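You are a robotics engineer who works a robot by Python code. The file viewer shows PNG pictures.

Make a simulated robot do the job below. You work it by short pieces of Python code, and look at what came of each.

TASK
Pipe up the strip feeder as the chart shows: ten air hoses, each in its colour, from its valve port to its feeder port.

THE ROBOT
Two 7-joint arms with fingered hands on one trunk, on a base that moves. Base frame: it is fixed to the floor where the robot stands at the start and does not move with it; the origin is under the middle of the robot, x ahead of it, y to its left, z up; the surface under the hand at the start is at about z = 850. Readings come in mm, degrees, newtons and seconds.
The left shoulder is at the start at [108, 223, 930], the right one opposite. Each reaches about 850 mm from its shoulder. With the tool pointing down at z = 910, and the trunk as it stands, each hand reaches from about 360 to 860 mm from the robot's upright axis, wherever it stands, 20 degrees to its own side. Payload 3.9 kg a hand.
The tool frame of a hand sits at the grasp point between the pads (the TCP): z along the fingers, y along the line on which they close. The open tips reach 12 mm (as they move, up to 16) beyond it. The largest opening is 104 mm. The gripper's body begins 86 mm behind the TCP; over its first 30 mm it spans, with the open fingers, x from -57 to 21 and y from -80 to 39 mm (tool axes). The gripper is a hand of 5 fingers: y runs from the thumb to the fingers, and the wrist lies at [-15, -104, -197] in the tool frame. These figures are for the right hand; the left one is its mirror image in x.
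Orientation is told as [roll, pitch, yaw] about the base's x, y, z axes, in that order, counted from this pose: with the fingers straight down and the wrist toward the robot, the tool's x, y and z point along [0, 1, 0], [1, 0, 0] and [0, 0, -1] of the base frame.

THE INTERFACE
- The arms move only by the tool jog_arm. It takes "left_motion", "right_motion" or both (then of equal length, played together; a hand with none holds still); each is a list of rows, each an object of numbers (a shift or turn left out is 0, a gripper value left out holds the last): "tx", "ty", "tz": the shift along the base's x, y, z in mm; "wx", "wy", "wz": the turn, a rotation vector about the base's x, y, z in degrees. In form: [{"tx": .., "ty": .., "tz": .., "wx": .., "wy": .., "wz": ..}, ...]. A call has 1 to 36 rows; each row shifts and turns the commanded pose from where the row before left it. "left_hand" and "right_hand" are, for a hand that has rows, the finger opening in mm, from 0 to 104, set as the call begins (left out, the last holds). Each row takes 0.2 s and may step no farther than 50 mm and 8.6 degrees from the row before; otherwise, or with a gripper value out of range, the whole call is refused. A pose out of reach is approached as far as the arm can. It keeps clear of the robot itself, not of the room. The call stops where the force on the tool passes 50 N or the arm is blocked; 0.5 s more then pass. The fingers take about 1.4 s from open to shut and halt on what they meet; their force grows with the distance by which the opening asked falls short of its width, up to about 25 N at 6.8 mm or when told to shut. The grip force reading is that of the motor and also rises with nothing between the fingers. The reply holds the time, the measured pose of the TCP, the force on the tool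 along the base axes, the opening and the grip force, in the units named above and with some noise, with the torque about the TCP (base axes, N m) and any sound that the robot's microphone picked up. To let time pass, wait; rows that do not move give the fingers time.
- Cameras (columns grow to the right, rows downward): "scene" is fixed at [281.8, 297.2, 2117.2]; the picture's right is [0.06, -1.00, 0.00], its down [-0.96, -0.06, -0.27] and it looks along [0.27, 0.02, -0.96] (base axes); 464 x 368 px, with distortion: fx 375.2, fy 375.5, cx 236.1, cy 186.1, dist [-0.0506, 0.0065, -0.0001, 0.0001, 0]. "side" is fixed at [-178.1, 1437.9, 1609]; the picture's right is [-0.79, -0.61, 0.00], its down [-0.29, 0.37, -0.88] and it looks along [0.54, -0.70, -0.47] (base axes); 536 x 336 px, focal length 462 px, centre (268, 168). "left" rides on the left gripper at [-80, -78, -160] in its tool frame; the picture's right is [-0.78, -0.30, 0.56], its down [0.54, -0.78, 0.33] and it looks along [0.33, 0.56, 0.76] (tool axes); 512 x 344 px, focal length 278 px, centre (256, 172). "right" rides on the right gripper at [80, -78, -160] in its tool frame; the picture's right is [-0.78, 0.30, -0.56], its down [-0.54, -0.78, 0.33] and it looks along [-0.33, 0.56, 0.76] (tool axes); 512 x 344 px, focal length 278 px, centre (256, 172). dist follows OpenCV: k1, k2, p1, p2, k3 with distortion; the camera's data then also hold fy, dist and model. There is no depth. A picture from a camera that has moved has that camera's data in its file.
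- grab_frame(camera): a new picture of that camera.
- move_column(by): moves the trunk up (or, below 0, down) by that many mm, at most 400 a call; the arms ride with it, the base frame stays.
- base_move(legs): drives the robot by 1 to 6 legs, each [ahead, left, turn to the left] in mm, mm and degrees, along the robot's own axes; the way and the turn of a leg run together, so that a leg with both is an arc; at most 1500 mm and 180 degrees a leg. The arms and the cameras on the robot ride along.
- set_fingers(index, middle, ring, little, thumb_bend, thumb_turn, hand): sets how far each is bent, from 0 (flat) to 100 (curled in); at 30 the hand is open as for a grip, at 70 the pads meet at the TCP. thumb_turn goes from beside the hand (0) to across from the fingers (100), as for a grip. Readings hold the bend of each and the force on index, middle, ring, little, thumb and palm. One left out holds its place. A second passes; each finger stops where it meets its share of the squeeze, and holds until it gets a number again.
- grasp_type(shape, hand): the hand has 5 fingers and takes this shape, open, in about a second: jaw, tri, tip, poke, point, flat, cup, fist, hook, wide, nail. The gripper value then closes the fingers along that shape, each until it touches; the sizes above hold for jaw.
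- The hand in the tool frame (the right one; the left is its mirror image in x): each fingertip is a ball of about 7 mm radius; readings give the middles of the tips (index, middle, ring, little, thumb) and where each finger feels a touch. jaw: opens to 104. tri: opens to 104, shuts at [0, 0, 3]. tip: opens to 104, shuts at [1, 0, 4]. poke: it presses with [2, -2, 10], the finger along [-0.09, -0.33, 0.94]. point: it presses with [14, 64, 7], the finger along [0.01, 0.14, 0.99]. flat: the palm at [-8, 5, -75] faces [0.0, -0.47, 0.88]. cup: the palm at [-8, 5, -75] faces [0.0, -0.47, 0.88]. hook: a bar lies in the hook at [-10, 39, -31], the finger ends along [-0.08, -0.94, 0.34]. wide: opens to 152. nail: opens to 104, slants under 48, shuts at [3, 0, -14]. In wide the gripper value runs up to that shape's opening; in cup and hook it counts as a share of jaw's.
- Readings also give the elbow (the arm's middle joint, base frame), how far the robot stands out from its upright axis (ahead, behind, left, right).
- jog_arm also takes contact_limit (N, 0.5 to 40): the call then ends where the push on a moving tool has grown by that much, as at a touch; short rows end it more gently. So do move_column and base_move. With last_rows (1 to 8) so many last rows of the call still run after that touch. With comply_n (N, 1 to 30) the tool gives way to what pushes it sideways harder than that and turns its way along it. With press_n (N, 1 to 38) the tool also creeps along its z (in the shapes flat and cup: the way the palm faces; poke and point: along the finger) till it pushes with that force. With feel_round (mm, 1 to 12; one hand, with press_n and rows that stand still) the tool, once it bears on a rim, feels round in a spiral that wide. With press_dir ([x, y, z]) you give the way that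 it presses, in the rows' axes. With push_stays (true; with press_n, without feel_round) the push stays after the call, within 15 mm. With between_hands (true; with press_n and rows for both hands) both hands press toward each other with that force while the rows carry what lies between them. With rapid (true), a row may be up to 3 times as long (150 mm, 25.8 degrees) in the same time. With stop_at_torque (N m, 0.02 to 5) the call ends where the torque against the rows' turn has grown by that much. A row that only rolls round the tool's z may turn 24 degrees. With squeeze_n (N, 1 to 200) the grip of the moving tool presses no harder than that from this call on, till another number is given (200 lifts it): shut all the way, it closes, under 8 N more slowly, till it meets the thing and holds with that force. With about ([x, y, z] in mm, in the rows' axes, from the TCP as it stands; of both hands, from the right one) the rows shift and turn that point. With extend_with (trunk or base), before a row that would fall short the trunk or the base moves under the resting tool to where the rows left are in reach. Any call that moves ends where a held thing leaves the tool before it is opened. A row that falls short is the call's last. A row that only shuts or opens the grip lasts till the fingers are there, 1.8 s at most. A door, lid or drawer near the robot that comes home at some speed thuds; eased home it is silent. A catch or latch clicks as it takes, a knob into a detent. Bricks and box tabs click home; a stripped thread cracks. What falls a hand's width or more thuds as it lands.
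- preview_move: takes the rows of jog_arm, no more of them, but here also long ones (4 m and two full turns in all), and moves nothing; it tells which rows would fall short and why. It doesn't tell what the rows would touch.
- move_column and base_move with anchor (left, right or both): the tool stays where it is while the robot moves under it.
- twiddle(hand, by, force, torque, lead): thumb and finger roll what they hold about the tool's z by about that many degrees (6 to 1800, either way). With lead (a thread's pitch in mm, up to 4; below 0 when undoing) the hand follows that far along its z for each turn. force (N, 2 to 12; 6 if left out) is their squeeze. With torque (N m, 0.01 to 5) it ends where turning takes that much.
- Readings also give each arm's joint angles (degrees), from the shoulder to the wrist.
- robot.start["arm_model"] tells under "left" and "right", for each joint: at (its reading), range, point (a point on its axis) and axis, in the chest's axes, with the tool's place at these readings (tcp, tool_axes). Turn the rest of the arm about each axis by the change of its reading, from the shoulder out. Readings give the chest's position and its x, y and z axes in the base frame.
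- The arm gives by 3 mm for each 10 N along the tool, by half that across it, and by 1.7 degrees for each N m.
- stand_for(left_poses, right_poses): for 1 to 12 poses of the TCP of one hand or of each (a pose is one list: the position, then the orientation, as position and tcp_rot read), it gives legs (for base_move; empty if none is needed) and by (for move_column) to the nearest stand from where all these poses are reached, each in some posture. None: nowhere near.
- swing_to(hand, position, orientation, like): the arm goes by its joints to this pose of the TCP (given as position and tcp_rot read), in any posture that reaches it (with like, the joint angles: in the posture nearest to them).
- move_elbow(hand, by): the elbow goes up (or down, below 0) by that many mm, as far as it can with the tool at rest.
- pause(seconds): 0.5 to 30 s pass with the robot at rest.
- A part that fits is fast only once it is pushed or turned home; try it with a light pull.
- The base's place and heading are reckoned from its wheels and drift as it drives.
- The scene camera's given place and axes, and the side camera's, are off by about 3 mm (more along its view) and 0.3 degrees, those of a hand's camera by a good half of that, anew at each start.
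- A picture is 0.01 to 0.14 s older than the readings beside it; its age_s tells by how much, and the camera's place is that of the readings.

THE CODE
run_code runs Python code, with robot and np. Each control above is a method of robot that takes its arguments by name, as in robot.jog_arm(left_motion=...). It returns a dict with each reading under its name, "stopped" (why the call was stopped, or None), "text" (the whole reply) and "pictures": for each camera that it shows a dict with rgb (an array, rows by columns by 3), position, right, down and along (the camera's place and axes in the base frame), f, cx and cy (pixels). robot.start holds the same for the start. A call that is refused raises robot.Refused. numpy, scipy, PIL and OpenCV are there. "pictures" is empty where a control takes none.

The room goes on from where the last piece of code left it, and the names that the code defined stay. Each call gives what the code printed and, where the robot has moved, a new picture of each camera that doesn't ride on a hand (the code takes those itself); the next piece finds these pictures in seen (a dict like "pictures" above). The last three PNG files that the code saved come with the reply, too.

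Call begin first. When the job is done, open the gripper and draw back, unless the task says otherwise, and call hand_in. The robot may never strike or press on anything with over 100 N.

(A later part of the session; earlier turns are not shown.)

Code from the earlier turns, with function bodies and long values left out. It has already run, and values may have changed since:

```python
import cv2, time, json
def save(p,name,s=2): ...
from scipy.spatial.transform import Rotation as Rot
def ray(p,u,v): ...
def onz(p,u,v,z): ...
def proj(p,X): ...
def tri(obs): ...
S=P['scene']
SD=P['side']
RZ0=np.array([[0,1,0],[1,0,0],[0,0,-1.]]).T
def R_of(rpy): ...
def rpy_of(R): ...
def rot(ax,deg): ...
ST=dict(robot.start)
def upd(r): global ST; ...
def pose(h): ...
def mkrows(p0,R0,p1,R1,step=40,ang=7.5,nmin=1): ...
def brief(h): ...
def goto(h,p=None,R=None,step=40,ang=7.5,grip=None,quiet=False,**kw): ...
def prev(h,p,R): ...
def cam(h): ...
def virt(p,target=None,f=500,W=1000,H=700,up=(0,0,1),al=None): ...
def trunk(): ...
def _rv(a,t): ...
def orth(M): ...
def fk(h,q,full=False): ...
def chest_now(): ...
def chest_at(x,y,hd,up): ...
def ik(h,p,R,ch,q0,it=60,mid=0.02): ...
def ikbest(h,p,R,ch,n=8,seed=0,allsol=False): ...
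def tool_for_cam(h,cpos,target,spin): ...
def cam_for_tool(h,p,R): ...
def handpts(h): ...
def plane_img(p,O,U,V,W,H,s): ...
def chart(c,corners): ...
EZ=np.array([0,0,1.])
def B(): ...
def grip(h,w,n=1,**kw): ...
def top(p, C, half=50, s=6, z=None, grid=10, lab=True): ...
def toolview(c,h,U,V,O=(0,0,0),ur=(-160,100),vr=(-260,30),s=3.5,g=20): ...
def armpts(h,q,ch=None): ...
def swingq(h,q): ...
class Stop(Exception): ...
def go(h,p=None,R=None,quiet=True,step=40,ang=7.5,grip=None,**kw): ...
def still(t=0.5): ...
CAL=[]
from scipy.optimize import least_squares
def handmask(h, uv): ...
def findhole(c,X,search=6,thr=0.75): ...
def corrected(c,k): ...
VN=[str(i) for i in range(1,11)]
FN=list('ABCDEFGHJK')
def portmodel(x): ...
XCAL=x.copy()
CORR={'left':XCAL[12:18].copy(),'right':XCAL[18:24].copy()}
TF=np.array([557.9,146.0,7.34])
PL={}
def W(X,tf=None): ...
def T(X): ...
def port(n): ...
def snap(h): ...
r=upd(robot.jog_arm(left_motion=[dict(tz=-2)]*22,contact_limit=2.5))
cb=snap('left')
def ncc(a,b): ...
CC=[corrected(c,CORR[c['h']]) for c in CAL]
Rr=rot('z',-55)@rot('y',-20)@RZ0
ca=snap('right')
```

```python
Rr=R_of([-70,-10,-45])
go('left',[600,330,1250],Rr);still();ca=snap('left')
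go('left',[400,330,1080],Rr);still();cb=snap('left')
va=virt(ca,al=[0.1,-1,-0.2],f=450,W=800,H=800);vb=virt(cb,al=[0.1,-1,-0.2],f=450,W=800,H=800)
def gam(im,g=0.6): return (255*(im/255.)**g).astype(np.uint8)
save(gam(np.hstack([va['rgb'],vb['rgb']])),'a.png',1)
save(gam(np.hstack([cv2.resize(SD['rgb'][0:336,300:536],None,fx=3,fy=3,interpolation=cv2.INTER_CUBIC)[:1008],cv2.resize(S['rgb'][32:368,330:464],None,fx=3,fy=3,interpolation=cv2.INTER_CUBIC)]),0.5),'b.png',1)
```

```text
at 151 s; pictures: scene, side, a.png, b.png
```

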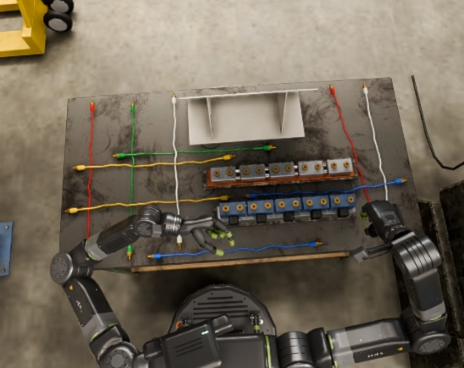

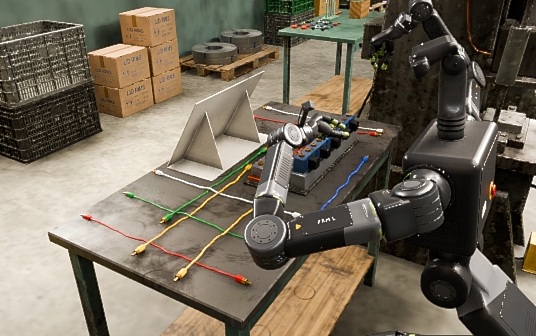

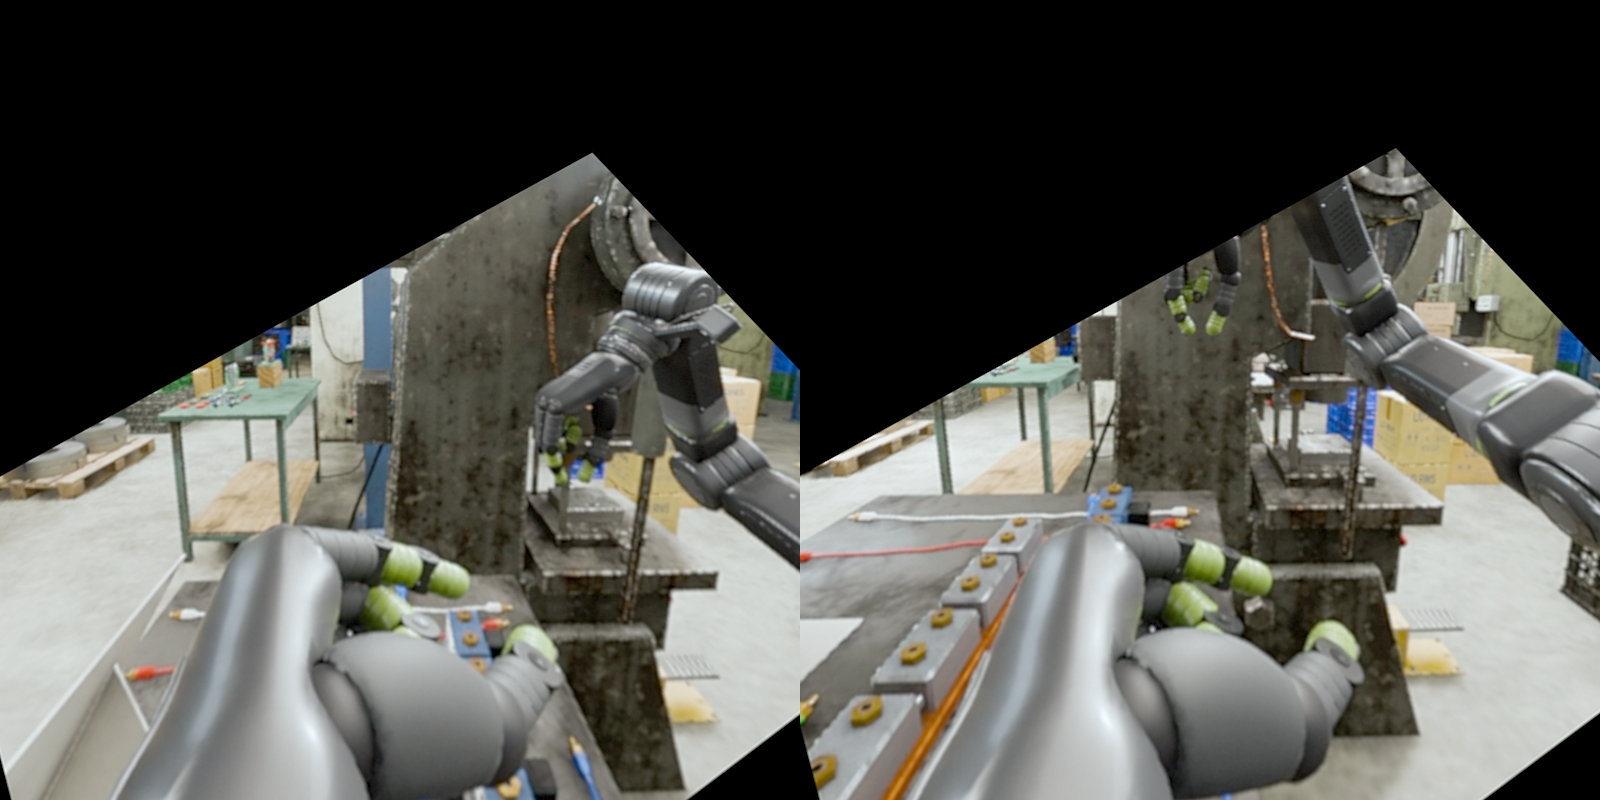

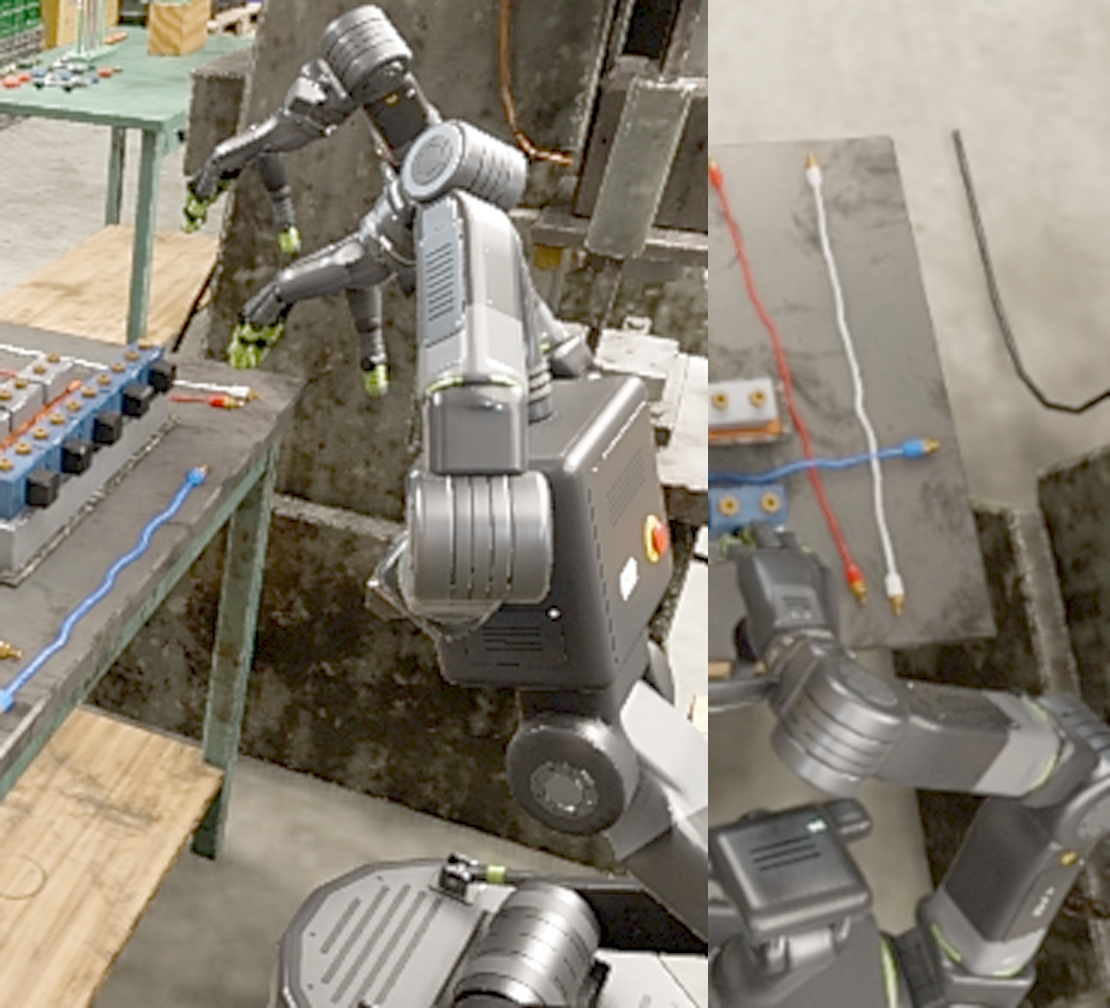

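```python
for n,a,b in (('bed corner',(717,574),(1442,508)),('foot top',(650,627),(1378,567)),('foot floor',(684,789),(1418,735)),('col',(525,545),(1252,478)),('rod',(628,622),(1346,557)),('box',(357,382),(1082,316))):
    print(n,tri([(va,*a),(vb,b[0]-800,b[1])]))
print([np.round(T(onz(S,u,v,0))) for u,v in ((400,300),(404,340))])
print('corners',[T(onz(S,u/3-.33,v/3-.33,852)) for u,v in ((205,297),(1172,232),(1276,730),(176,813))])
print('chart top',T([831.6,503.6,1114.5]),T([885.8,89.7,1113.9]),'base',T(onz(S,568/3,435/3,855)),T(onz(S,914/3,410/3,855)))
print('base now',T(B()[0]))
```

```text
bed corner (array([ -81. , -618.8,  709.3]), [0.1, 0.1])
foot top (array([  51.2, -646.4,  523.6]), [2.0, 2.0])
foot floor (array([-101.2, -653.3,   -4.5]), [1.5, 1.5])
col (array([ 395.7, -615.3,  768.3]), [4.3, 4.3])
rod (array([ 164.1, -526.2,  619.3]), [4.9, 4.9])
box (array([ 845. , -674.9, 1178.8]), [1.5, 1.5])
[array([-358., -707.,    0.]), array([-564., -693.,    0.])]
corners [array([492.7, 777.4, 852. ]), array([ 504.3, -464. ,  852. ]), array([-138.1, -467.3,  852. ]), array([-148.3,  773. ,  852. ])]
chart top [ 317.1  319.7 1114.5] [ 318.   -97.7 1113.9] base [269.7 320.  855. ] [ 274.8 -100.2  855. ]
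base now [-468.1  268.7    0. ]
at 151 s; pictures: none, as the robot has not moved
```

```python
ZT=852.;ZP=859.5
GT=np.array([0,-0.7,3.7])
def az(b): return np.array([np.cos(np.radians(b)),np.sin(np.radians(b)),0])
def sgn(h,mode): return 1 if (h=='left')==(mode=='b') else -1
def pickpose(h,mode,G,beta,phi):
    a=az(beta);f=np.radians(phi);z=np.sin(f)*a-np.cos(f)*EZ;e=np.cos(f)*a+np.sin(f)*EZ
    x=sgn(h,mode)*e;R=np.stack([x,np.cross(z,x),z],1)
    return np.array(G,float)-R@GT,R
def nominal(h,mode,phi,L=28):
    f=np.radians(phi);a=np.array([sgn(h,mode)*np.cos(f),0,np.sin(f)]);return GT+L*a,a
def inspose(tip_t,a_t,X,alpha):
    u=np.array([0,0,1.])-a_t*a_t[2];u/=np.linalg.norm(u)
    A=np.stack([a_t,u,np.cross(a_t,u)],1);Bm=np.stack([-EZ,az(alpha),np.cross(-EZ,az(alpha))],1)
    R=Bm@A.T;return np.array(X,float)-R@tip_t,R
def RW(R): return rot('z',TF[2])@R
def tpose(h):
    p,R=pose(h);return T(p),rot('z',-TF[2])@R
def got(h,p=None,R=None,**kw): return go(h,None if p is None else W(p),None if R is None else RW(R),**kw)
def baseT():
    x,y,hd=ST['robot x, y, heading'];t=T([x,y,0]);return np.array([t[0],t[1],hd-TF[2]])
def upnow(): return -ST['trunk travel left (down, up)'][0]-75
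def flipq(q):
    q=np.array(q,float);q[4]+=180 if q[4]<0 else -180;q[5]*=-1;q[6]+=180 if q[6]<0 else -180;return q
def ikT(h,p,R,bs,up,seeds=([110,50,-70,100,90,-70,60],[70,40,-40,80,100,-30,90],[120,60,-80,90,60,-80,-30])):
    ch=chest_at(bs[0],bs[1],bs[2],up);best=None
    for q0 in seeds:
        q,e,m=ik(h,p,R,ch,q0,it=40)
        if e<3 and (best is None or m>best[0]): best=(round(m),np.round(q).astype(int),np.round(armpts(h,q,ch)[3]).astype(int))
    return best
Gb=T([384,568,ZP]);print(Gb)
pk=pickpose('left','b',Gb,88,50)
tip_t,a_t=nominal('left','b',50)
ins=inspose(tip_t,a_t,PL['E'],-90)
for bs in ([-470,-70,0],[-520,50,0],[-560,100,0],[-600,0,0],[-470,100,0]):
    for up in (100,200):
        print(bs,up,ikT('left',*pk,bs,up),ikT('left',*ins,bs,up))
```

```text
[-118.6  440.8  859.5]
[-470, -70, 0] 100 (2, array([ 77, 103, -84, 142,  20, -79,  36]), array([-462,  478, 1073])) (47, array([ 88,  39, -67,  97,  69, -56,  71]), array([-151,  346, 1005]))
[-470, -70, 0] 200 (15, array([ 55,  88, -88, 129,   3, -77,  50]), array([-425,  481, 1141])) (57, array([ 71,  35, -70,  87,  64, -44,  64]), array([-187,  327, 1062]))
[-520, 50, 0] 100 (2, array([  93,   71,  -95,  142,   24, -108,   45]), array([-342,  579, 1034])) (41, array([ 94,  18, -74,  76,  65, -53,  75]), array([-147,  355, 1025]))
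[-520, 50, 0] 200 (15, array([  62,   64,  -89,  128,    7, -100,   48]), array([-361,  561, 1076])) (36, array([ 78,  13, -76,  64,  63, -41,  66]), array([-185,  331, 1080]))
[-560, 100, 0] 100 (5, array([ 105,   56, -108,  134,   32, -110,   55]), array([-306,  586, 1065])) (28, array([ 96,   5, -74,  56,  68, -50,  66]), array([-176,  333, 1035]))
[-560, 100, 0] 200 (12, array([  72,   52,  -98,  120,   14, -103,   52]), array([-337,  571, 1080])) (21, array([ 81,  -2, -74,  37,  73, -38,  51]), array([-218,  291, 1096]))
[-600, 0, 0] 100 (20, array([ 89,  72, -88, 124,  24, -93,  34]), array([-424,  529, 1029])) (35, array([ 95,  12, -68,  51,  78, -51,  48]), array([-220,  276, 1029]))
[-600, 0, 0] 200 (30, array([ 65,  63, -86, 111,  11, -85,  41]), array([-432,  508, 1083])) (24, array([ 80,   1, -60,  26,  80, -42,  26]), array([-256,  213, 1095]))
[-470, 100, 0] 100 None (37, array([ 94,  14, -75,  85,  57, -57,  88]), array([ -93,  387, 1024]))
[-470, 100, 0] 200 (1, array([  65,   58,  -99,  136,    7, -114,   57]), array([-280,  591, 1067])) (35, array([ 77,  12, -77,  74,  50, -46,  82]), array([-135,  371, 1072]))
at 151 s; pictures: none, as the robot has not moved
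```

```python
def gob(h,p,rpy,**kw):
    b,Rb=B();return go(h,b+Rb@np.array(p,float),Rb@R_of(rpy),**kw)
def elb(h): return T(ST[h+'_elbow'])
go('left',[430,560,1120],R_of([-20,0,-10]))
gob('right',[400,-130,1150],[50,-15,20])
print(ST['stands out'],elb('right'));brief('right')
r=upd(robot.move_elbow(hand='right',by=-120));print(r['stopped'],ST['stands out'],elb('right'));brief('right')
```

```text
[465.0, 417.0, 578.0, 601.0] [-338.7 -267.9 1128.3]
right t 156.3 p [473.5, 265.3, 1151.2] rpy [49.9, -15.2, 26.2] F [-0.2, -0.9, 0.7] w 11.6 gf 0.0 q [128.5, 74.2, -91.1, 120.9, 127.1, -40.6, 37.0] stop None
None [465.0, 417.0, 578.0, 576.0] [-260.4 -230.9 1013.3]
right t 158.5 p [473.0, 265.7, 1150.2] rpy [49.9, -15.1, 26.2] F [0.2, -0.3, -0.8] w 11.6 gf 0.1 q [72.9, 57.5, -21.4, 120.9, 103.6, -66.7, 52.4] stop None
at 159 s; pictures: scene, side
```

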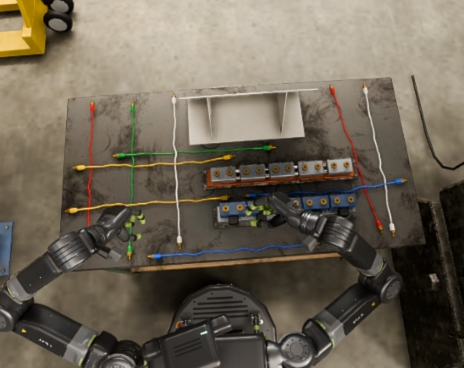

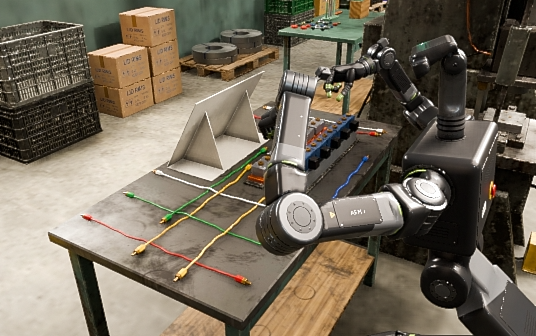

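```python
print(T(tri([(va,648,457),(SD,300+617/3,255/3)])[0]),tri([(va,648,457),(SD,300+617/3,255/3)]))
def lineplane(c,a,b):
    o,d1=ray(c,*a);o,d2=ray(c,*b);n=np.cross(d1,d2);n/=np.linalg.norm(n);return n,n@o
n1,k1=lineplane(va,(628,622),(648,457));n2,k2=lineplane(vb,(546,557),(558,385))
for z in (600,900,1200):
    xy=np.linalg.solve([n1[:2],n2[:2]],[k1-n1[2]*z,k2-n2[2]*z]);print(xy,T([*xy,z]))
save(gam(np.hstack([virt(c,[150,-600,1000],f=1100,W=750,H=900)['rgb'] for c in (ca,cb)])),'a.png',1)
```

```text
[-481.6 -615.2 1043.9] (array([ 158.9, -525.7, 1043.9]), [1.7, 1.7])
[ 172.4 -503.3] [-465.3 -594.8  600. ]
[ 175.  -492.3] [-461.3 -584.2  900. ]
[ 177.6 -481.3] [-457.3 -573.6 1200. ]
at 159 s; pictures: a.png
```

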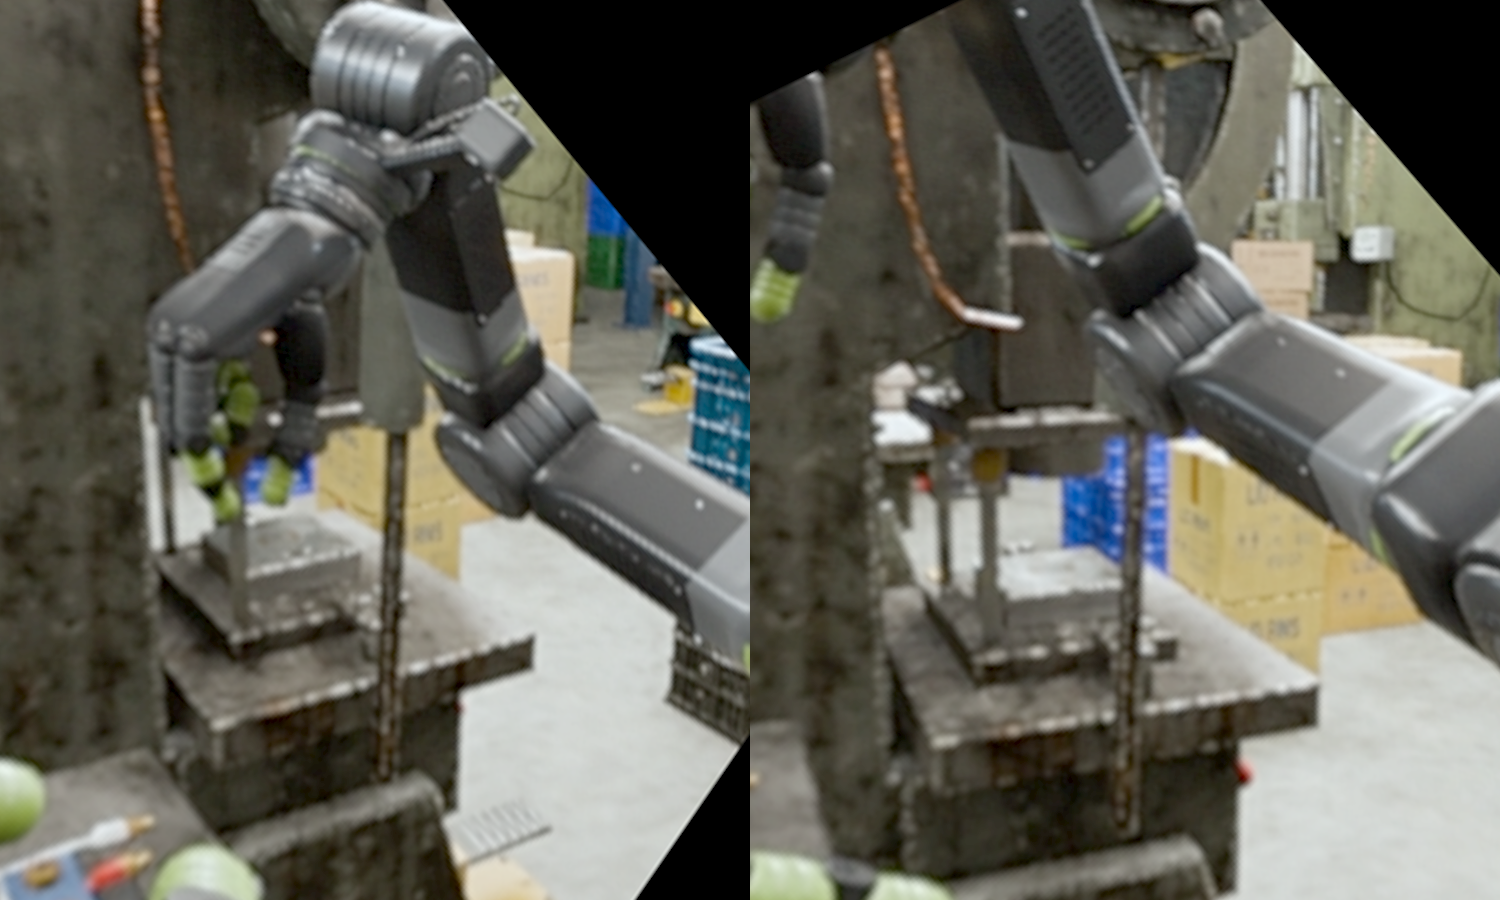

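```python
def basego(d,s,hd=0):
    x,y,h0=ST['robot x, y, heading'];tw=W([d,s,0]);v=rot('z',-h0)@(tw-[x,y,0]);dh=hd+TF[2]-h0
    legs=[]
    if np.linalg.norm(v)>3: legs.append([float(v[0]),float(v[1]),0])
    if abs(dh)>1.5: legs.append([0,0,float(dh)])
    if legs:
        r=upd(robot.base_move(legs=legs))
        if r['stopped']: print(r['text'][:300]);raise Stop(r['stopped'])
    print('base',baseT(),'up',upnow())
USED=set()
def reloc(cs,search=9,apply=True,names=None):
    global TF
    tf=TF.copy()
    for it in range(2):
        OB=[]
        for c in cs:
            for n in (names or PL):
                if n in USED: continue
                f=findhole(c,W(PL[n],tf),search if it==0 else 3,0.8)
                if f: OB.append((c,n,f[0],f[1]))
        if not OB: print('no holes');return
        def res(t): return np.r_[np.concatenate([(proj(c,W(PL[n],t))[0]-uv)/0.3 for c,n,Y,uv in OB]),(t[2]-TF[2])/0.4]
        tf=least_squares(res,tf,loss='cauchy').x
    e=[np.linalg.norm(Y-W(PL[n],tf)) for c,n,Y,uv in OB]
    print('reloc',' '.join(o[1] for o in OB),'shift',np.round(tf-TF,2).tolist(),'max err %.1f med %.1f'%(max(e),np.median(e)))
    if apply: TF=tf
basego(-600,80,0)
got('left',[-60,250,1080],R_of([0,10,0]));still();c=snap('left');reloc([c]);save(c,'a.png',1.5)
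print(elb('left'),elb('right'))
```

```text
base [-605.7   77.9   -1.3] up 119.0
reloc 7 8 9 10 shift [0.79, -2.25, 0.01] max err 0.1 med 0.0
[-295.4  488.4 1166.9] [-393.7 -420.4 1009.8]
at 163 s; pictures: scene, side, a.png
```

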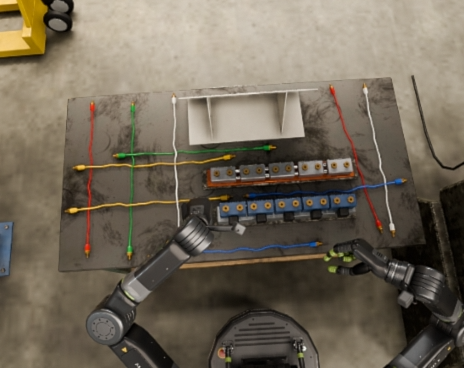

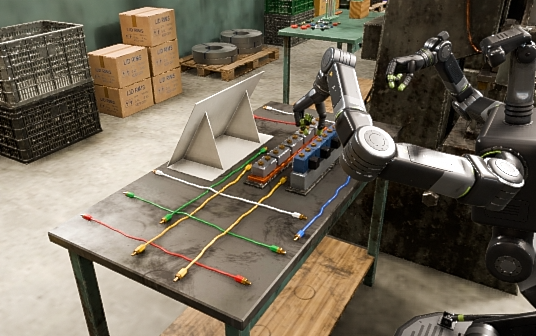

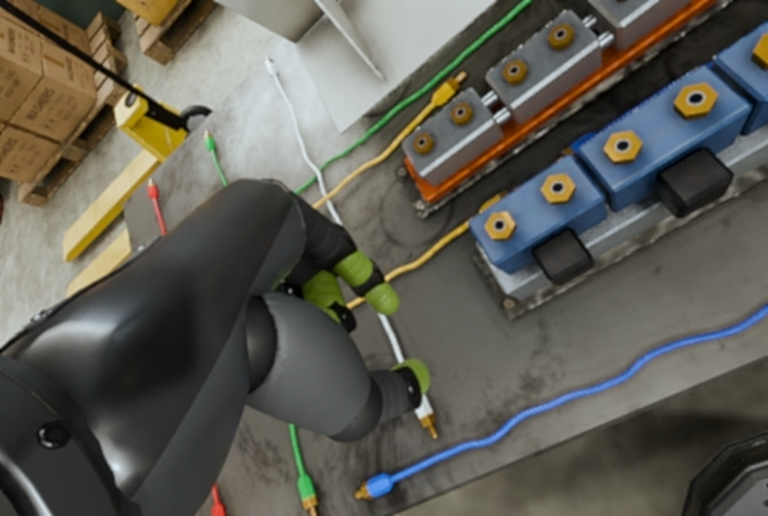

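```python
from scipy.ndimage import gaussian_filter, map_coordinates
PARTS=[[(0,1.6),(1.2,2.7),(2.5,3),(12,3)],[(12,8),(20,8)],[(20,8),(38,8),(45,4.3)],[(45,2.8),(53,2.8)]]
def perp(a):
    u=np.cross(a,[0,0,1.]) if abs(a[2])<0.9 else np.cross(a,[1.,0,0]);u/=np.linalg.norm(u);return u,np.cross(a,u)
_t=np.linspace(0,2*np.pi,20,endpoint=False)
def hulls(c,tip,a):
    u,v=perp(a);ring=np.cos(_t)[:,None]*u+np.sin(_t)[:,None]*v;out=[]
    for part in PARTS:
        uv=proj(c,np.vstack([tip-a*l+r*ring for l,r in part])).astype(np.float32)
        out.append(cv2.convexHull(uv)[:,0,:])
    return out
def sdpoly(H,U,V):
    # signed distance (approx, negative inside) to a convex polygon
    e=np.roll(H,-1,0)-H;L=np.linalg.norm(e,axis=1);k=L>1e-4;e=e[k]/L[k,None];H=H[k]
    n=np.stack([e[:,1],-e[:,0]],1)
    if ((H.mean(0)-H[0])@n[0])>0:n=-n
    return (U[...,None]*n[:,0]+V[...,None]*n[:,1]-(H*n).sum(1)).max(-1)
def caps_mask(c,caps,U,V):
    m=np.zeros(U.shape,bool)
    for A,Bp,r in caps:
        for t in np.linspace(0,1,6):
            X=A+(Bp-A)*t;uv=proj(c,X)[0];rp=r*c['f']/((X-c['position'])@c['along'])
            m|=np.hypot(U-uv[0],V-uv[1])<rp+1
    return m
def fitplug(cs,tip,a,table=False,caps=None,prior=None,iters=3):
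    tip=np.array(tip,float);a=np.array(a,float)
    for it in range(iters):
        u,v=perp(a);mid=tip-a*20;D=[]
        for i,c in enumerate(cs):
            Hs=hulls(c,tip,a);allp=np.vstack(Hs);lo=np.maximum(np.floor(allp.min(0))-9,0).astype(int);hi=np.minimum(np.ceil(allp.max(0))+9,[c['rgb'].shape[1]-1,c['rgb'].shape[0]-1]).astype(int)
            U,V=np.meshgrid(np.arange(lo[0],hi[0]+1),np.arange(lo[1],hi[1]+1));I=c['rgb'][V,U].astype(float)
            I=np.stack([I.mean(-1)*0.7,(I[...,0]-I[...,2])*1.0,(I[...,1]-(I[...,0]+I[...,2])/2)*1.0],-1)
            sd=np.min([sdpoly(H,U,V) for H in Hs],0);occ=caps_mask(c,caps[i],U,V) if caps else np.zeros(U.shape,bool)
            w=((sd>2.2)&~occ).astype(float);bg=np.stack([gaussian_filter(I[...,k]*w,2.5)/(gaussian_filter(w,2.5)+1e-6) for k in range(3)],-1)
            sel=(sd<4)&~occ&(np.min([sdpoly(H,U,V) for H in Hs[:3]],0)<4)
            order=[0,1,2,3] if a@(mid-c['position'])>0 else [3,2,1,0]
            D.append((c,U[sel],V[sel],I[sel],bg[sel],order))
        def unpack(x):
            if table: x=np.array([x[0],0,x[1],x[2],0])
            an=a+(x[3]*u+x[4]*v)/20;an/=np.linalg.norm(an);return mid+x[0]*u+x[1]*v+x[2]*a+an*20,an
        def res(x):
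            t,an=unpack(x);out=[]
            for c,U,V,I,bg,order in D:
                Hs=hulls(c,t,an);A=np.zeros((len(U),4));rem=np.ones(len(U))
                for k in order[::-1]:
                    al=1/(1+np.exp(np.clip(sdpoly(Hs[k],U,V)/0.45,-30,30)));A[:,k]=al*rem;rem=rem*(1-al)
                A=np.stack([A[:,0]+A[:,1],A[:,2]+A[:,3]],1)
                Y=I-rem[:,None]*bg;col=np.linalg.solve(A.T@A+1e-3*np.eye(2),A.T@Y);out.append((Y-A@col).ravel()/25)
            if prior: out.append(prior(t,an))
            return np.concatenate(out)
        n=3 if table else 5
        s=least_squares(lambda x:res(x-1),np.ones(n),diff_step=0.05,loss='soft_l1',max_nfev=15)
        tip,a=unpack(s.x-1)
    return tip,a
def scores(rgb,col):
    I=rgb.astype(np.float32);r,g,b=I[...,0],I[...,1],I[...,2];s=r+g+b+40
    brass=np.clip(((r-b)/s-0.03)/0.15,0,1)*(r>g)*(g>0.45*r)
    body={'blue':np.clip((b-r)/s/0.15,0,1),'green':np.clip((g-np.maximum(r,b))/s/0.1,0,1),'red':np.clip((r-1.6*g)/s/0.1,0,1),'yellow':brass,'white':np.clip((np.minimum(np.minimum(r,g),b)-130)/50,0,1)}[col]
    return brass,body
def coarse(c,col,G,beta,rng=14,drng=25):
    br,bo=scores(c['rgb'],col);S_=2;half=rng+45
    maps=[top(dict(c,rgb=m.astype(np.float32)),[G[0],G[1],ZP],half,S_,grid=0) for m in (br,bo)]
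    yy,xx=np.mgrid[-36*S_:36*S_+1,-36*S_:36*S_+1]/S_;best=None
    for b_ in np.arange(beta-drng,beta+drng+1,4):
        a=az(b_);l=28-(-yy*a[0]-xx*a[1]);w=np.abs(-yy*a[1]+xx*a[0])
        mb=((l>0)&(l<12)&(w<3))|((l>=12)&(l<20)&(w<8));mo=((l>=20)&(l<38)&(w<8))|((l>=38)&(l<45)&(w<8-(l-38)*.55))|((l>=45)&(l<58)&(w<3))
        ring=(l>-6)&(l<58)&(w<13)&~mb&~mo
        if col=='yellow': sc=cv2.matchTemplate(maps[0],((mb|mo)*1.-ring*.8).astype(np.float32),cv2.TM_CCORR)
        else: sc=cv2.matchTemplate(maps[0],(mb*1.-(ring|mo)*.3).astype(np.float32),cv2.TM_CCORR)+cv2.matchTemplate(maps[1],(mo*1.-(ring|mb)*.6).astype(np.float32),cv2.TM_CCORR)
        v,u=np.unravel_index(sc.argmax(),sc.shape)
        if best is None or sc[v,u]>best[0]: best=(sc[v,u],np.array([G[0]+half-36-v/S_,G[1]+half-36-u/S_,ZP]),b_)
    return best[1]+28*az(best[2]),az(best[2])
def overlay(c,plugs,center,half=40,px=480,marks=(),up=(0,0,1)):
    dist=np.linalg.norm(np.array(center)-c['position'])
    if abs((np.array(center)-c['position'])@np.array(up))/dist>0.9: up=(1,0,0)
    v=virt(c,center,f=px/2*dist/half,W=px,H=px,up=up);im=v['rgb'].copy()
    for tip,a in plugs:
        for H in hulls(v,tip,a)[:3]:
            for i in range(len(H)):
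                p,q=H[i],H[(i+1)%len(H)];n=max(1,int(np.linalg.norm(q-p)/7))
                for t in np.arange(n)/n: cv2.circle(im,tuple(int(round(z)) for z in p+(q-p)*t),1,(255,0,255),-1)
    for X in marks: cv2.drawMarker(im,tuple(int(round(z)) for z in proj(v,X)[0]),(0,255,255),cv2.MARKER_CROSS,12,1)
    v['ov']=im;return v
def findplug(c,col,G,beta,rng=14,drng=25):
    # G, beta in table coordinates; returns grasp point and beta in table coordinates
    tip,a=coarse(c,col,W([G[0],G[1],ZP]),beta+TF[2],rng,drng)
    tip,a=fitplug([c],tip,a,table=True)
    Gn=T(tip-28*a);bn=np.degrees(np.arctan2(a[1],a[0]))-TF[2]
    print(col,'G',Gn,'beta %.1f'%bn);return Gn,bn,overlay(c,[(tip,a)],tip-22*a,px=400)['ov']
got('left',[-95,465,930],R_of([-10,0,0]),grip=32);still();c=snap('left')
t0=time.time();G,be,im=findplug(c,'blue',[-118,441],88);G2,be2,im2=findplug(c,'white',[-72,366],180);print(time.time()-t0)
save(np.hstack([im,im2]),'a.png',1)
```

```text
blue G [-119.8  441.8  859.5] beta 90.2
white G [-74.1 363.1 859.5] beta -179.4
1.06776762008667
at 166 s; pictures: scene, side, a.png
```

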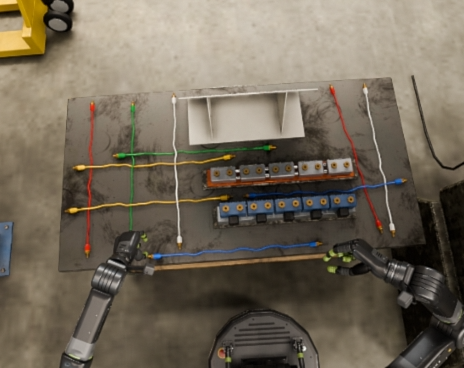

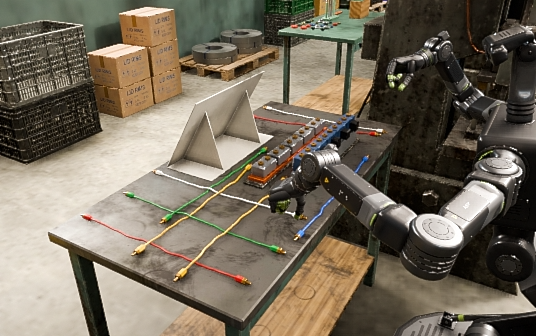

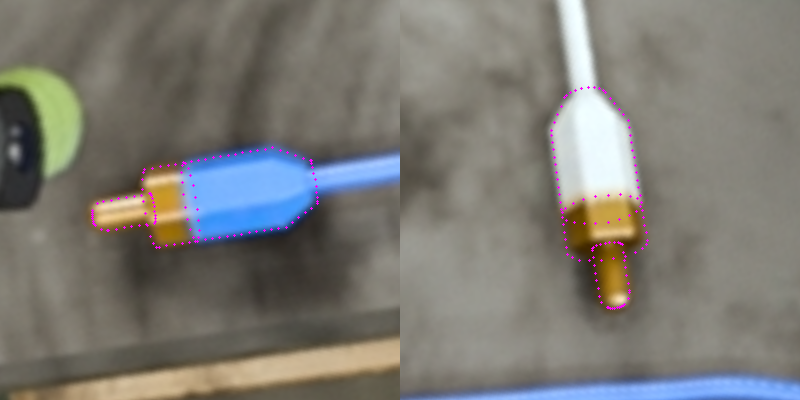

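```python
def settle(h,p,R,n=2,tol=0.6):
    # table-frame target; small corrections of the measured pose
    for i in range(n):
        p0,R0=tpose(h)
        if np.linalg.norm(p0-p)<tol and np.degrees(Rot.from_matrix(R@R0.T).magnitude())<0.5: break
        goto(h,W(p),RW(R),quiet=True)
print(elb('left'))
h='left';p,R=pickpose(h,'b',G,be,50)
got(h,p+[0,0,60],R);print(elb(h));brief(h)
got(h,p+[0,0,14],R,step=20);settle(h,p+[0,0,14],R);print(tpose(h)[0]-p)
c=snap(h);save(overlay(c,[(W(G+28*az(be)),az(be+TF[2]))],W(G),half=50,px=500)['ov'],'a.png',1)
```

```text
[-477.9  625.7 1075.3]
[-356.2  568.7 1078.8]
left t 167.8 p [384.3, 562.9, 923.2] rpy [50.1, 0.0, 7.4] F [-0.2, -0.3, 0.9] w 30.6 gf 0.2 q [101.7, 58.7, -95.4, 125.6, 34.0, -108.4, 42.1] stop None
[-0.3 -2.2 14.1]
at 171 s; pictures: scene, side, a.png
```

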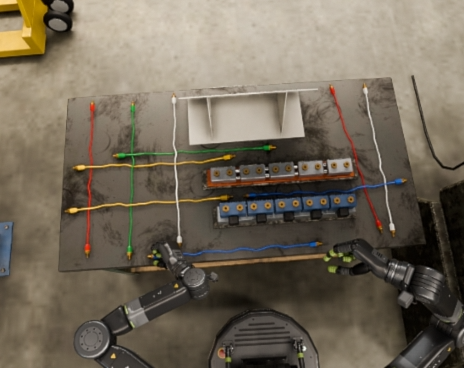

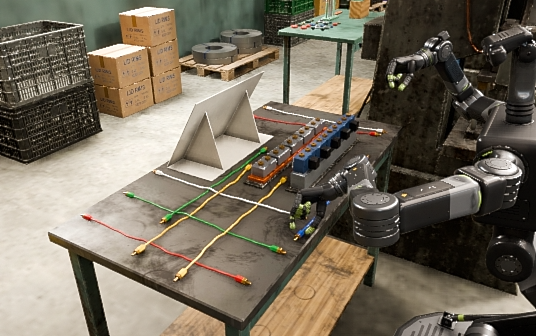

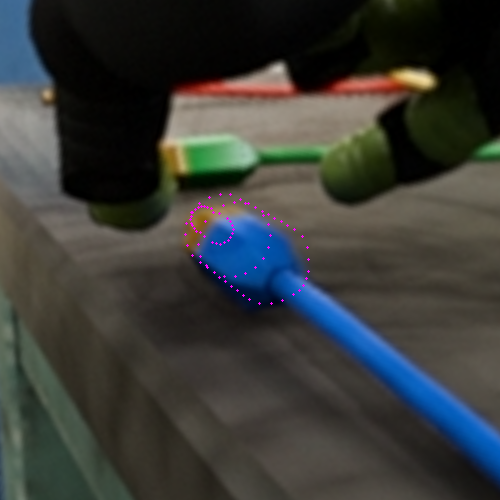

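```python
pt=p+[0,0,14]
for i in range(3):
    still();print('pause',tpose(h)[0]-pt,ST['chest position'])
for i in range(3):
    goto(h,W(pt),RW(R),quiet=True);print('move',tpose(h)[0]-pt,ST['clock']);still();print('pause',tpose(h)[0]-pt,np.degrees(Rot.from_matrix(tpose(h)[1]@R.T).as_rotvec()))
```

```text
pause [-0.3 -2.2  0. ] [-40.1, 148.7, 1078.8]
pause [-0.3 -2.1  0. ] [-40.1, 148.7, 1078.8]
pause [-0.3 -2.2  0.1] [-40.1, 148.7, 1078.8]
move [0.2 0.5 0.4] 172.6
pause [0.2 0.5 0.4] [-0.1  0.3  0. ]
move [-0.7  1.  -1.8] 173.5
pause [-0.7  1.1 -1.9] [-0.2 -0.2  0. ]
move [ 0.4 -0.1  0.3] 174.8
pause [ 0.3 -0.2  0.1] [ 0.4 -0.1  0. ]
at 175 s; pictures: scene, side
```

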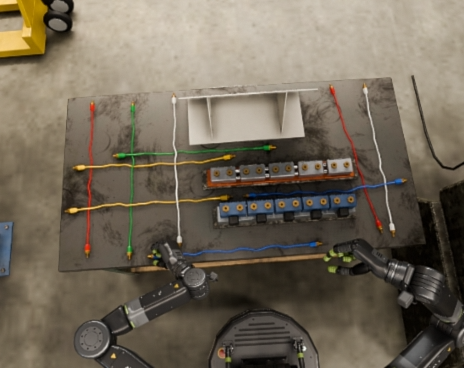

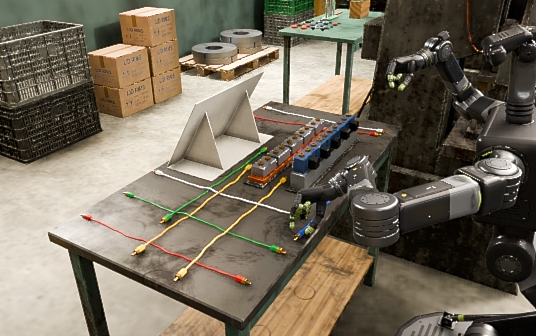

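```python
def settle(h,p,R,n=5,tol=0.7):
    for i in range(n):
        p0,R0=tpose(h)
        if np.linalg.norm(p0-p)<tol and np.degrees(Rot.from_matrix(R@R0.T).magnitude())<0.7: break
        goto(h,W(p),RW(R),quiet=True)
def jog(h,rows,grip=None,**kw):
    a={h+'_motion':rows}
    if grip is not None: a[h+'_hand']=grip
    return upd(robot.jog_arm(**a,**kw))
def Gnow(h):
    p,R=tpose(h);f=np.array(ST[h+'_fingertips']);return p+R@((f[0]+f[4])/2)
def fing(h): print('  w',ST[h+'_gripper_width'],'gf',ST[h+'_gripper_force'],'ff',ST[h+'_finger forces'],'tips',ST[h+'_fingertips'][0],ST[h+'_fingertips'][4],'G',Gnow(h),'F',ST[h+'_force'])
r=jog(h,[dict(tz=-1.5)]*12,contact_limit=2.5);print(r['stopped']);fing(h)
r=jog(h,[{}],grip=0,squeeze_n=25);print(r['stopped']);fing(h)
r=jog(h,[dict(tz=5)]*6);print(r['stopped']);fing(h)
c=snap(h);save(overlay(c,[],W(Gnow(h)),half=50,px=500)['ov'],'a.png',1)
```

```text
stopped in row 12 (left hand): the force on the tool changed by as much as was asked; the commanded pose now lies on the row's line, as far along as the tool got
  w 31.9 gf 0.1 ff [0.8, 0.1, 0.1, 0.0, 0.6, 0.0] tips [0.5, 23.3, 3.8] [1.3, -24.2, 3.6] G [-119.3  440.1  857.7] F [0.4, 0.2, 0.5]
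None
  w 17.1 gf 0.0 ff [2.2, 0.1, 0.0, 0.0, 0.4, 0.1] tips [0.3, 14.9, 4.1] [-0.2, -17.9, 3.0] G [-119.8  439.4  858.1] F [0.3, -0.1, 2.5]
None
  w 0.3 gf 25.2 ff [0.1, 0.0, 0.0, 0.0, 0.1, 0.0] tips [-2.1, 0.4, 3.8] [5.0, -4.0, 1.0] G [-120.4  440.8  889.2] F [0.2, 0.5, 0.1]
at 182 s; pictures: scene, side, a.png
```

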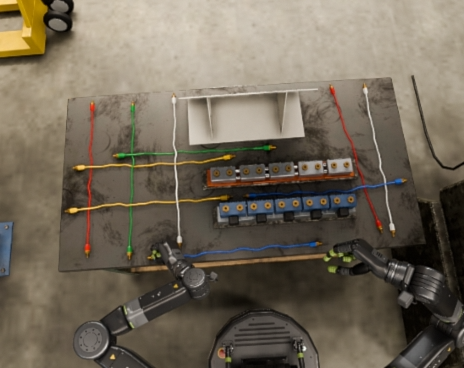

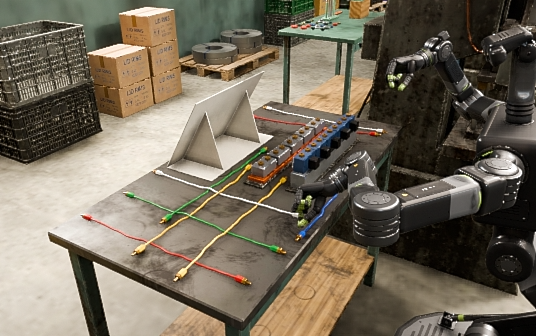

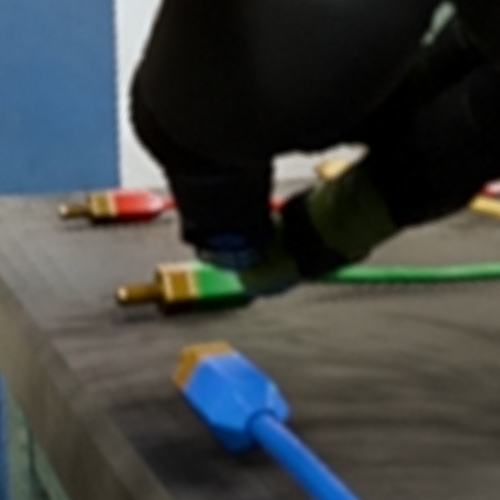

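```python
ZT=851.;ZP=858.5
grip(h,32,2)
got(h,[-105,450,935],R_of([10,0,0]));still();c=snap(h)
G,be,im=findplug(c,'blue',G,be)
p,R=pickpose(h,'b',G,be,50)
got(h,p+[0,0,30],R);got(h,p+[0,0,5],R,step=10);settle(h,p+[0,0,5],R);fing(h)
r=jog(h,[dict(tz=-1)]*9,contact_limit=2);print(r['stopped']);fing(h)
r=jog(h,[dict(tz=0.8)]);fing(h)
for i in range(4):
    r=jog(h,[{}]*2,grip=0,squeeze_n=15);print(r['clock'],r['stopped']);fing(h)
c=snap(h);save(np.hstack([im,overlay(c,[],W(Gnow(h)),half=40,px=400)['ov']]),'a.png',1)
```

```text
blue G [-124.1  441.8  858.5] beta 88.6
  w 32.1 gf 0.1 ff [0.1, 0.0, 0.1, 0.0, 0.1, 0.1] tips [0.8, 23.0, 4.1] [0.6, -23.9, 3.4] G [-126.2  441.9  865.6] F [-0.4, 0.1, 1.3]
stopped in row 9 (left hand): the force on the tool changed by as much as was asked; the commanded pose now lies on the row's line, as far along as the tool got
  w 30.8 gf 0.1 ff [1.8, 0.0, 0.1, 0.1, 0.1, 0.0] tips [0.8, 23.0, 4.1] [0.6, -23.9, 3.4] G [-124.2  442.2  857.7] F [-0.7, -0.2, 1.6]
  w 28.8 gf 0.1 ff [1.4, 0.0, 0.0, 0.0, 0.1, 0.0] tips [0.6, 23.0, 5.1] [0.6, -23.9, 3.4] G [-124.4  443.1  857.6] F [-0.9, -1.2, 1.3]
195.1 None
  w 10.1 gf 12.2 ff [3.0, 0.0, 0.0, 0.0, 0.5, 0.1] tips [-1.2, 7.0, 4.7] [-0.6, -22.9, 2.4] G [-133.2  442.6  857.7] F [1.1, 1.5, 4.1]
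196.0 None
  w 6.3 gf 15.3 ff [17.2, 0.0, 0.1, 0.1, 12.8, 0.0] tips [-2.9, 4.6, 3.6] [1.3, -19.0, 2.5] G [-132.8  442.5  858.4] F [-0.6, 0.9, 3.8]
196.6 None
  w 6.4 gf 15.0 ff [15.9, 0.0, 0.1, 0.1, 13.7, 0.0] tips [-2.9, 4.6, 3.6] [1.3, -19.0, 2.5] G [-132.9  442.3  858.1] F [0.4, 0.4, 2.6]
197.1 None
  w 6.4 gf 15.1 ff [15.6, 0.1, 0.1, 0.0, 13.9, 0.0] tips [-2.9, 4.6, 3.6] [0.9, -20.2, 3.8] G [-133.5  442.6  857.6] F [-0.4, 0.1, 3.5]
at 197 s; pictures: scene, side, a.png
```

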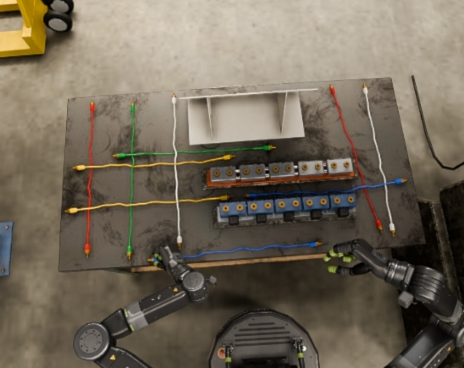

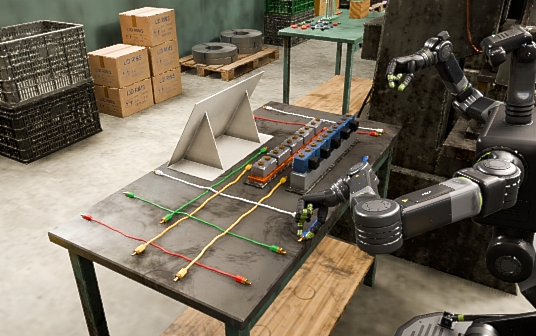

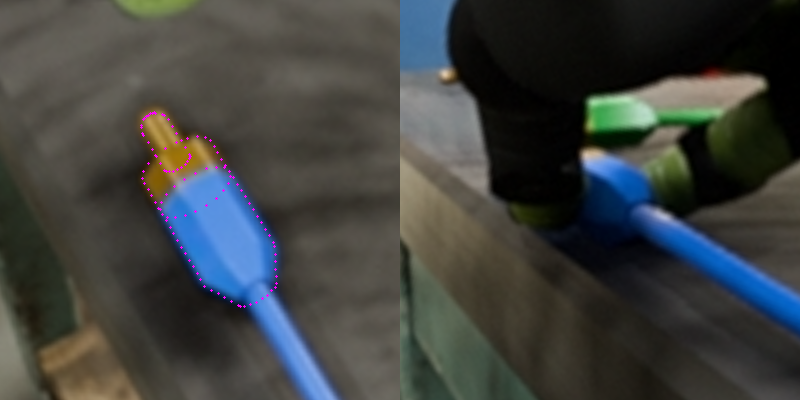

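```python
r=jog(h,[dict(tz=4,tx=1.5)]*8);print(r['stopped']);fing(h)
p0,R0=tpose(h)
got(h,[-90,400,960],R0);fing(h)
tip_t,a_t=nominal(h,'b',50)
p,R=inspose(tip_t,a_t,[-70,380,960],-90)
got(h,p,R,ang=5);fing(h);print(elb(h))
c=snap(h);cr=snap('right')
save(np.hstack([overlay(c,[],W(Gnow(h)),half=50,px=500)['ov'],overlay(cr,[],W(Gnow(h)),half=150,px=500)['ov']]),'a.png',1)
```

```text
None
  w 6.5 gf 6.7 ff [7.1, 0.0, 0.0, 0.0, 6.5, 0.1] tips [-1.2, 5.1, 4.2] [-1.0, -20.2, 4.2] G [-120.   439.5  890.6] F [-0.3, -0.1, -0.6]
  w 6.9 gf 6.7 ff [7.0, 0.0, 0.0, 0.0, 6.2, 0.0] tips [-1.3, 4.8, 4.5] [1.1, -20.8, 2.1] G [-97.8 403.1 955. ] F [-0.3, 0.0, 0.2]
  w 8.7 gf 7.3 ff [6.7, 0.1, 0.0, 0.0, 6.3, 0.0] tips [-1.3, 4.8, 4.5] [-0.1, -19.4, 3.1] G [-77.1 381.2 989.5] F [-0.4, -0.7, -0.9]
[-449.8  617.5 1059.2]
at 205 s; pictures: scene, side, a.png
```

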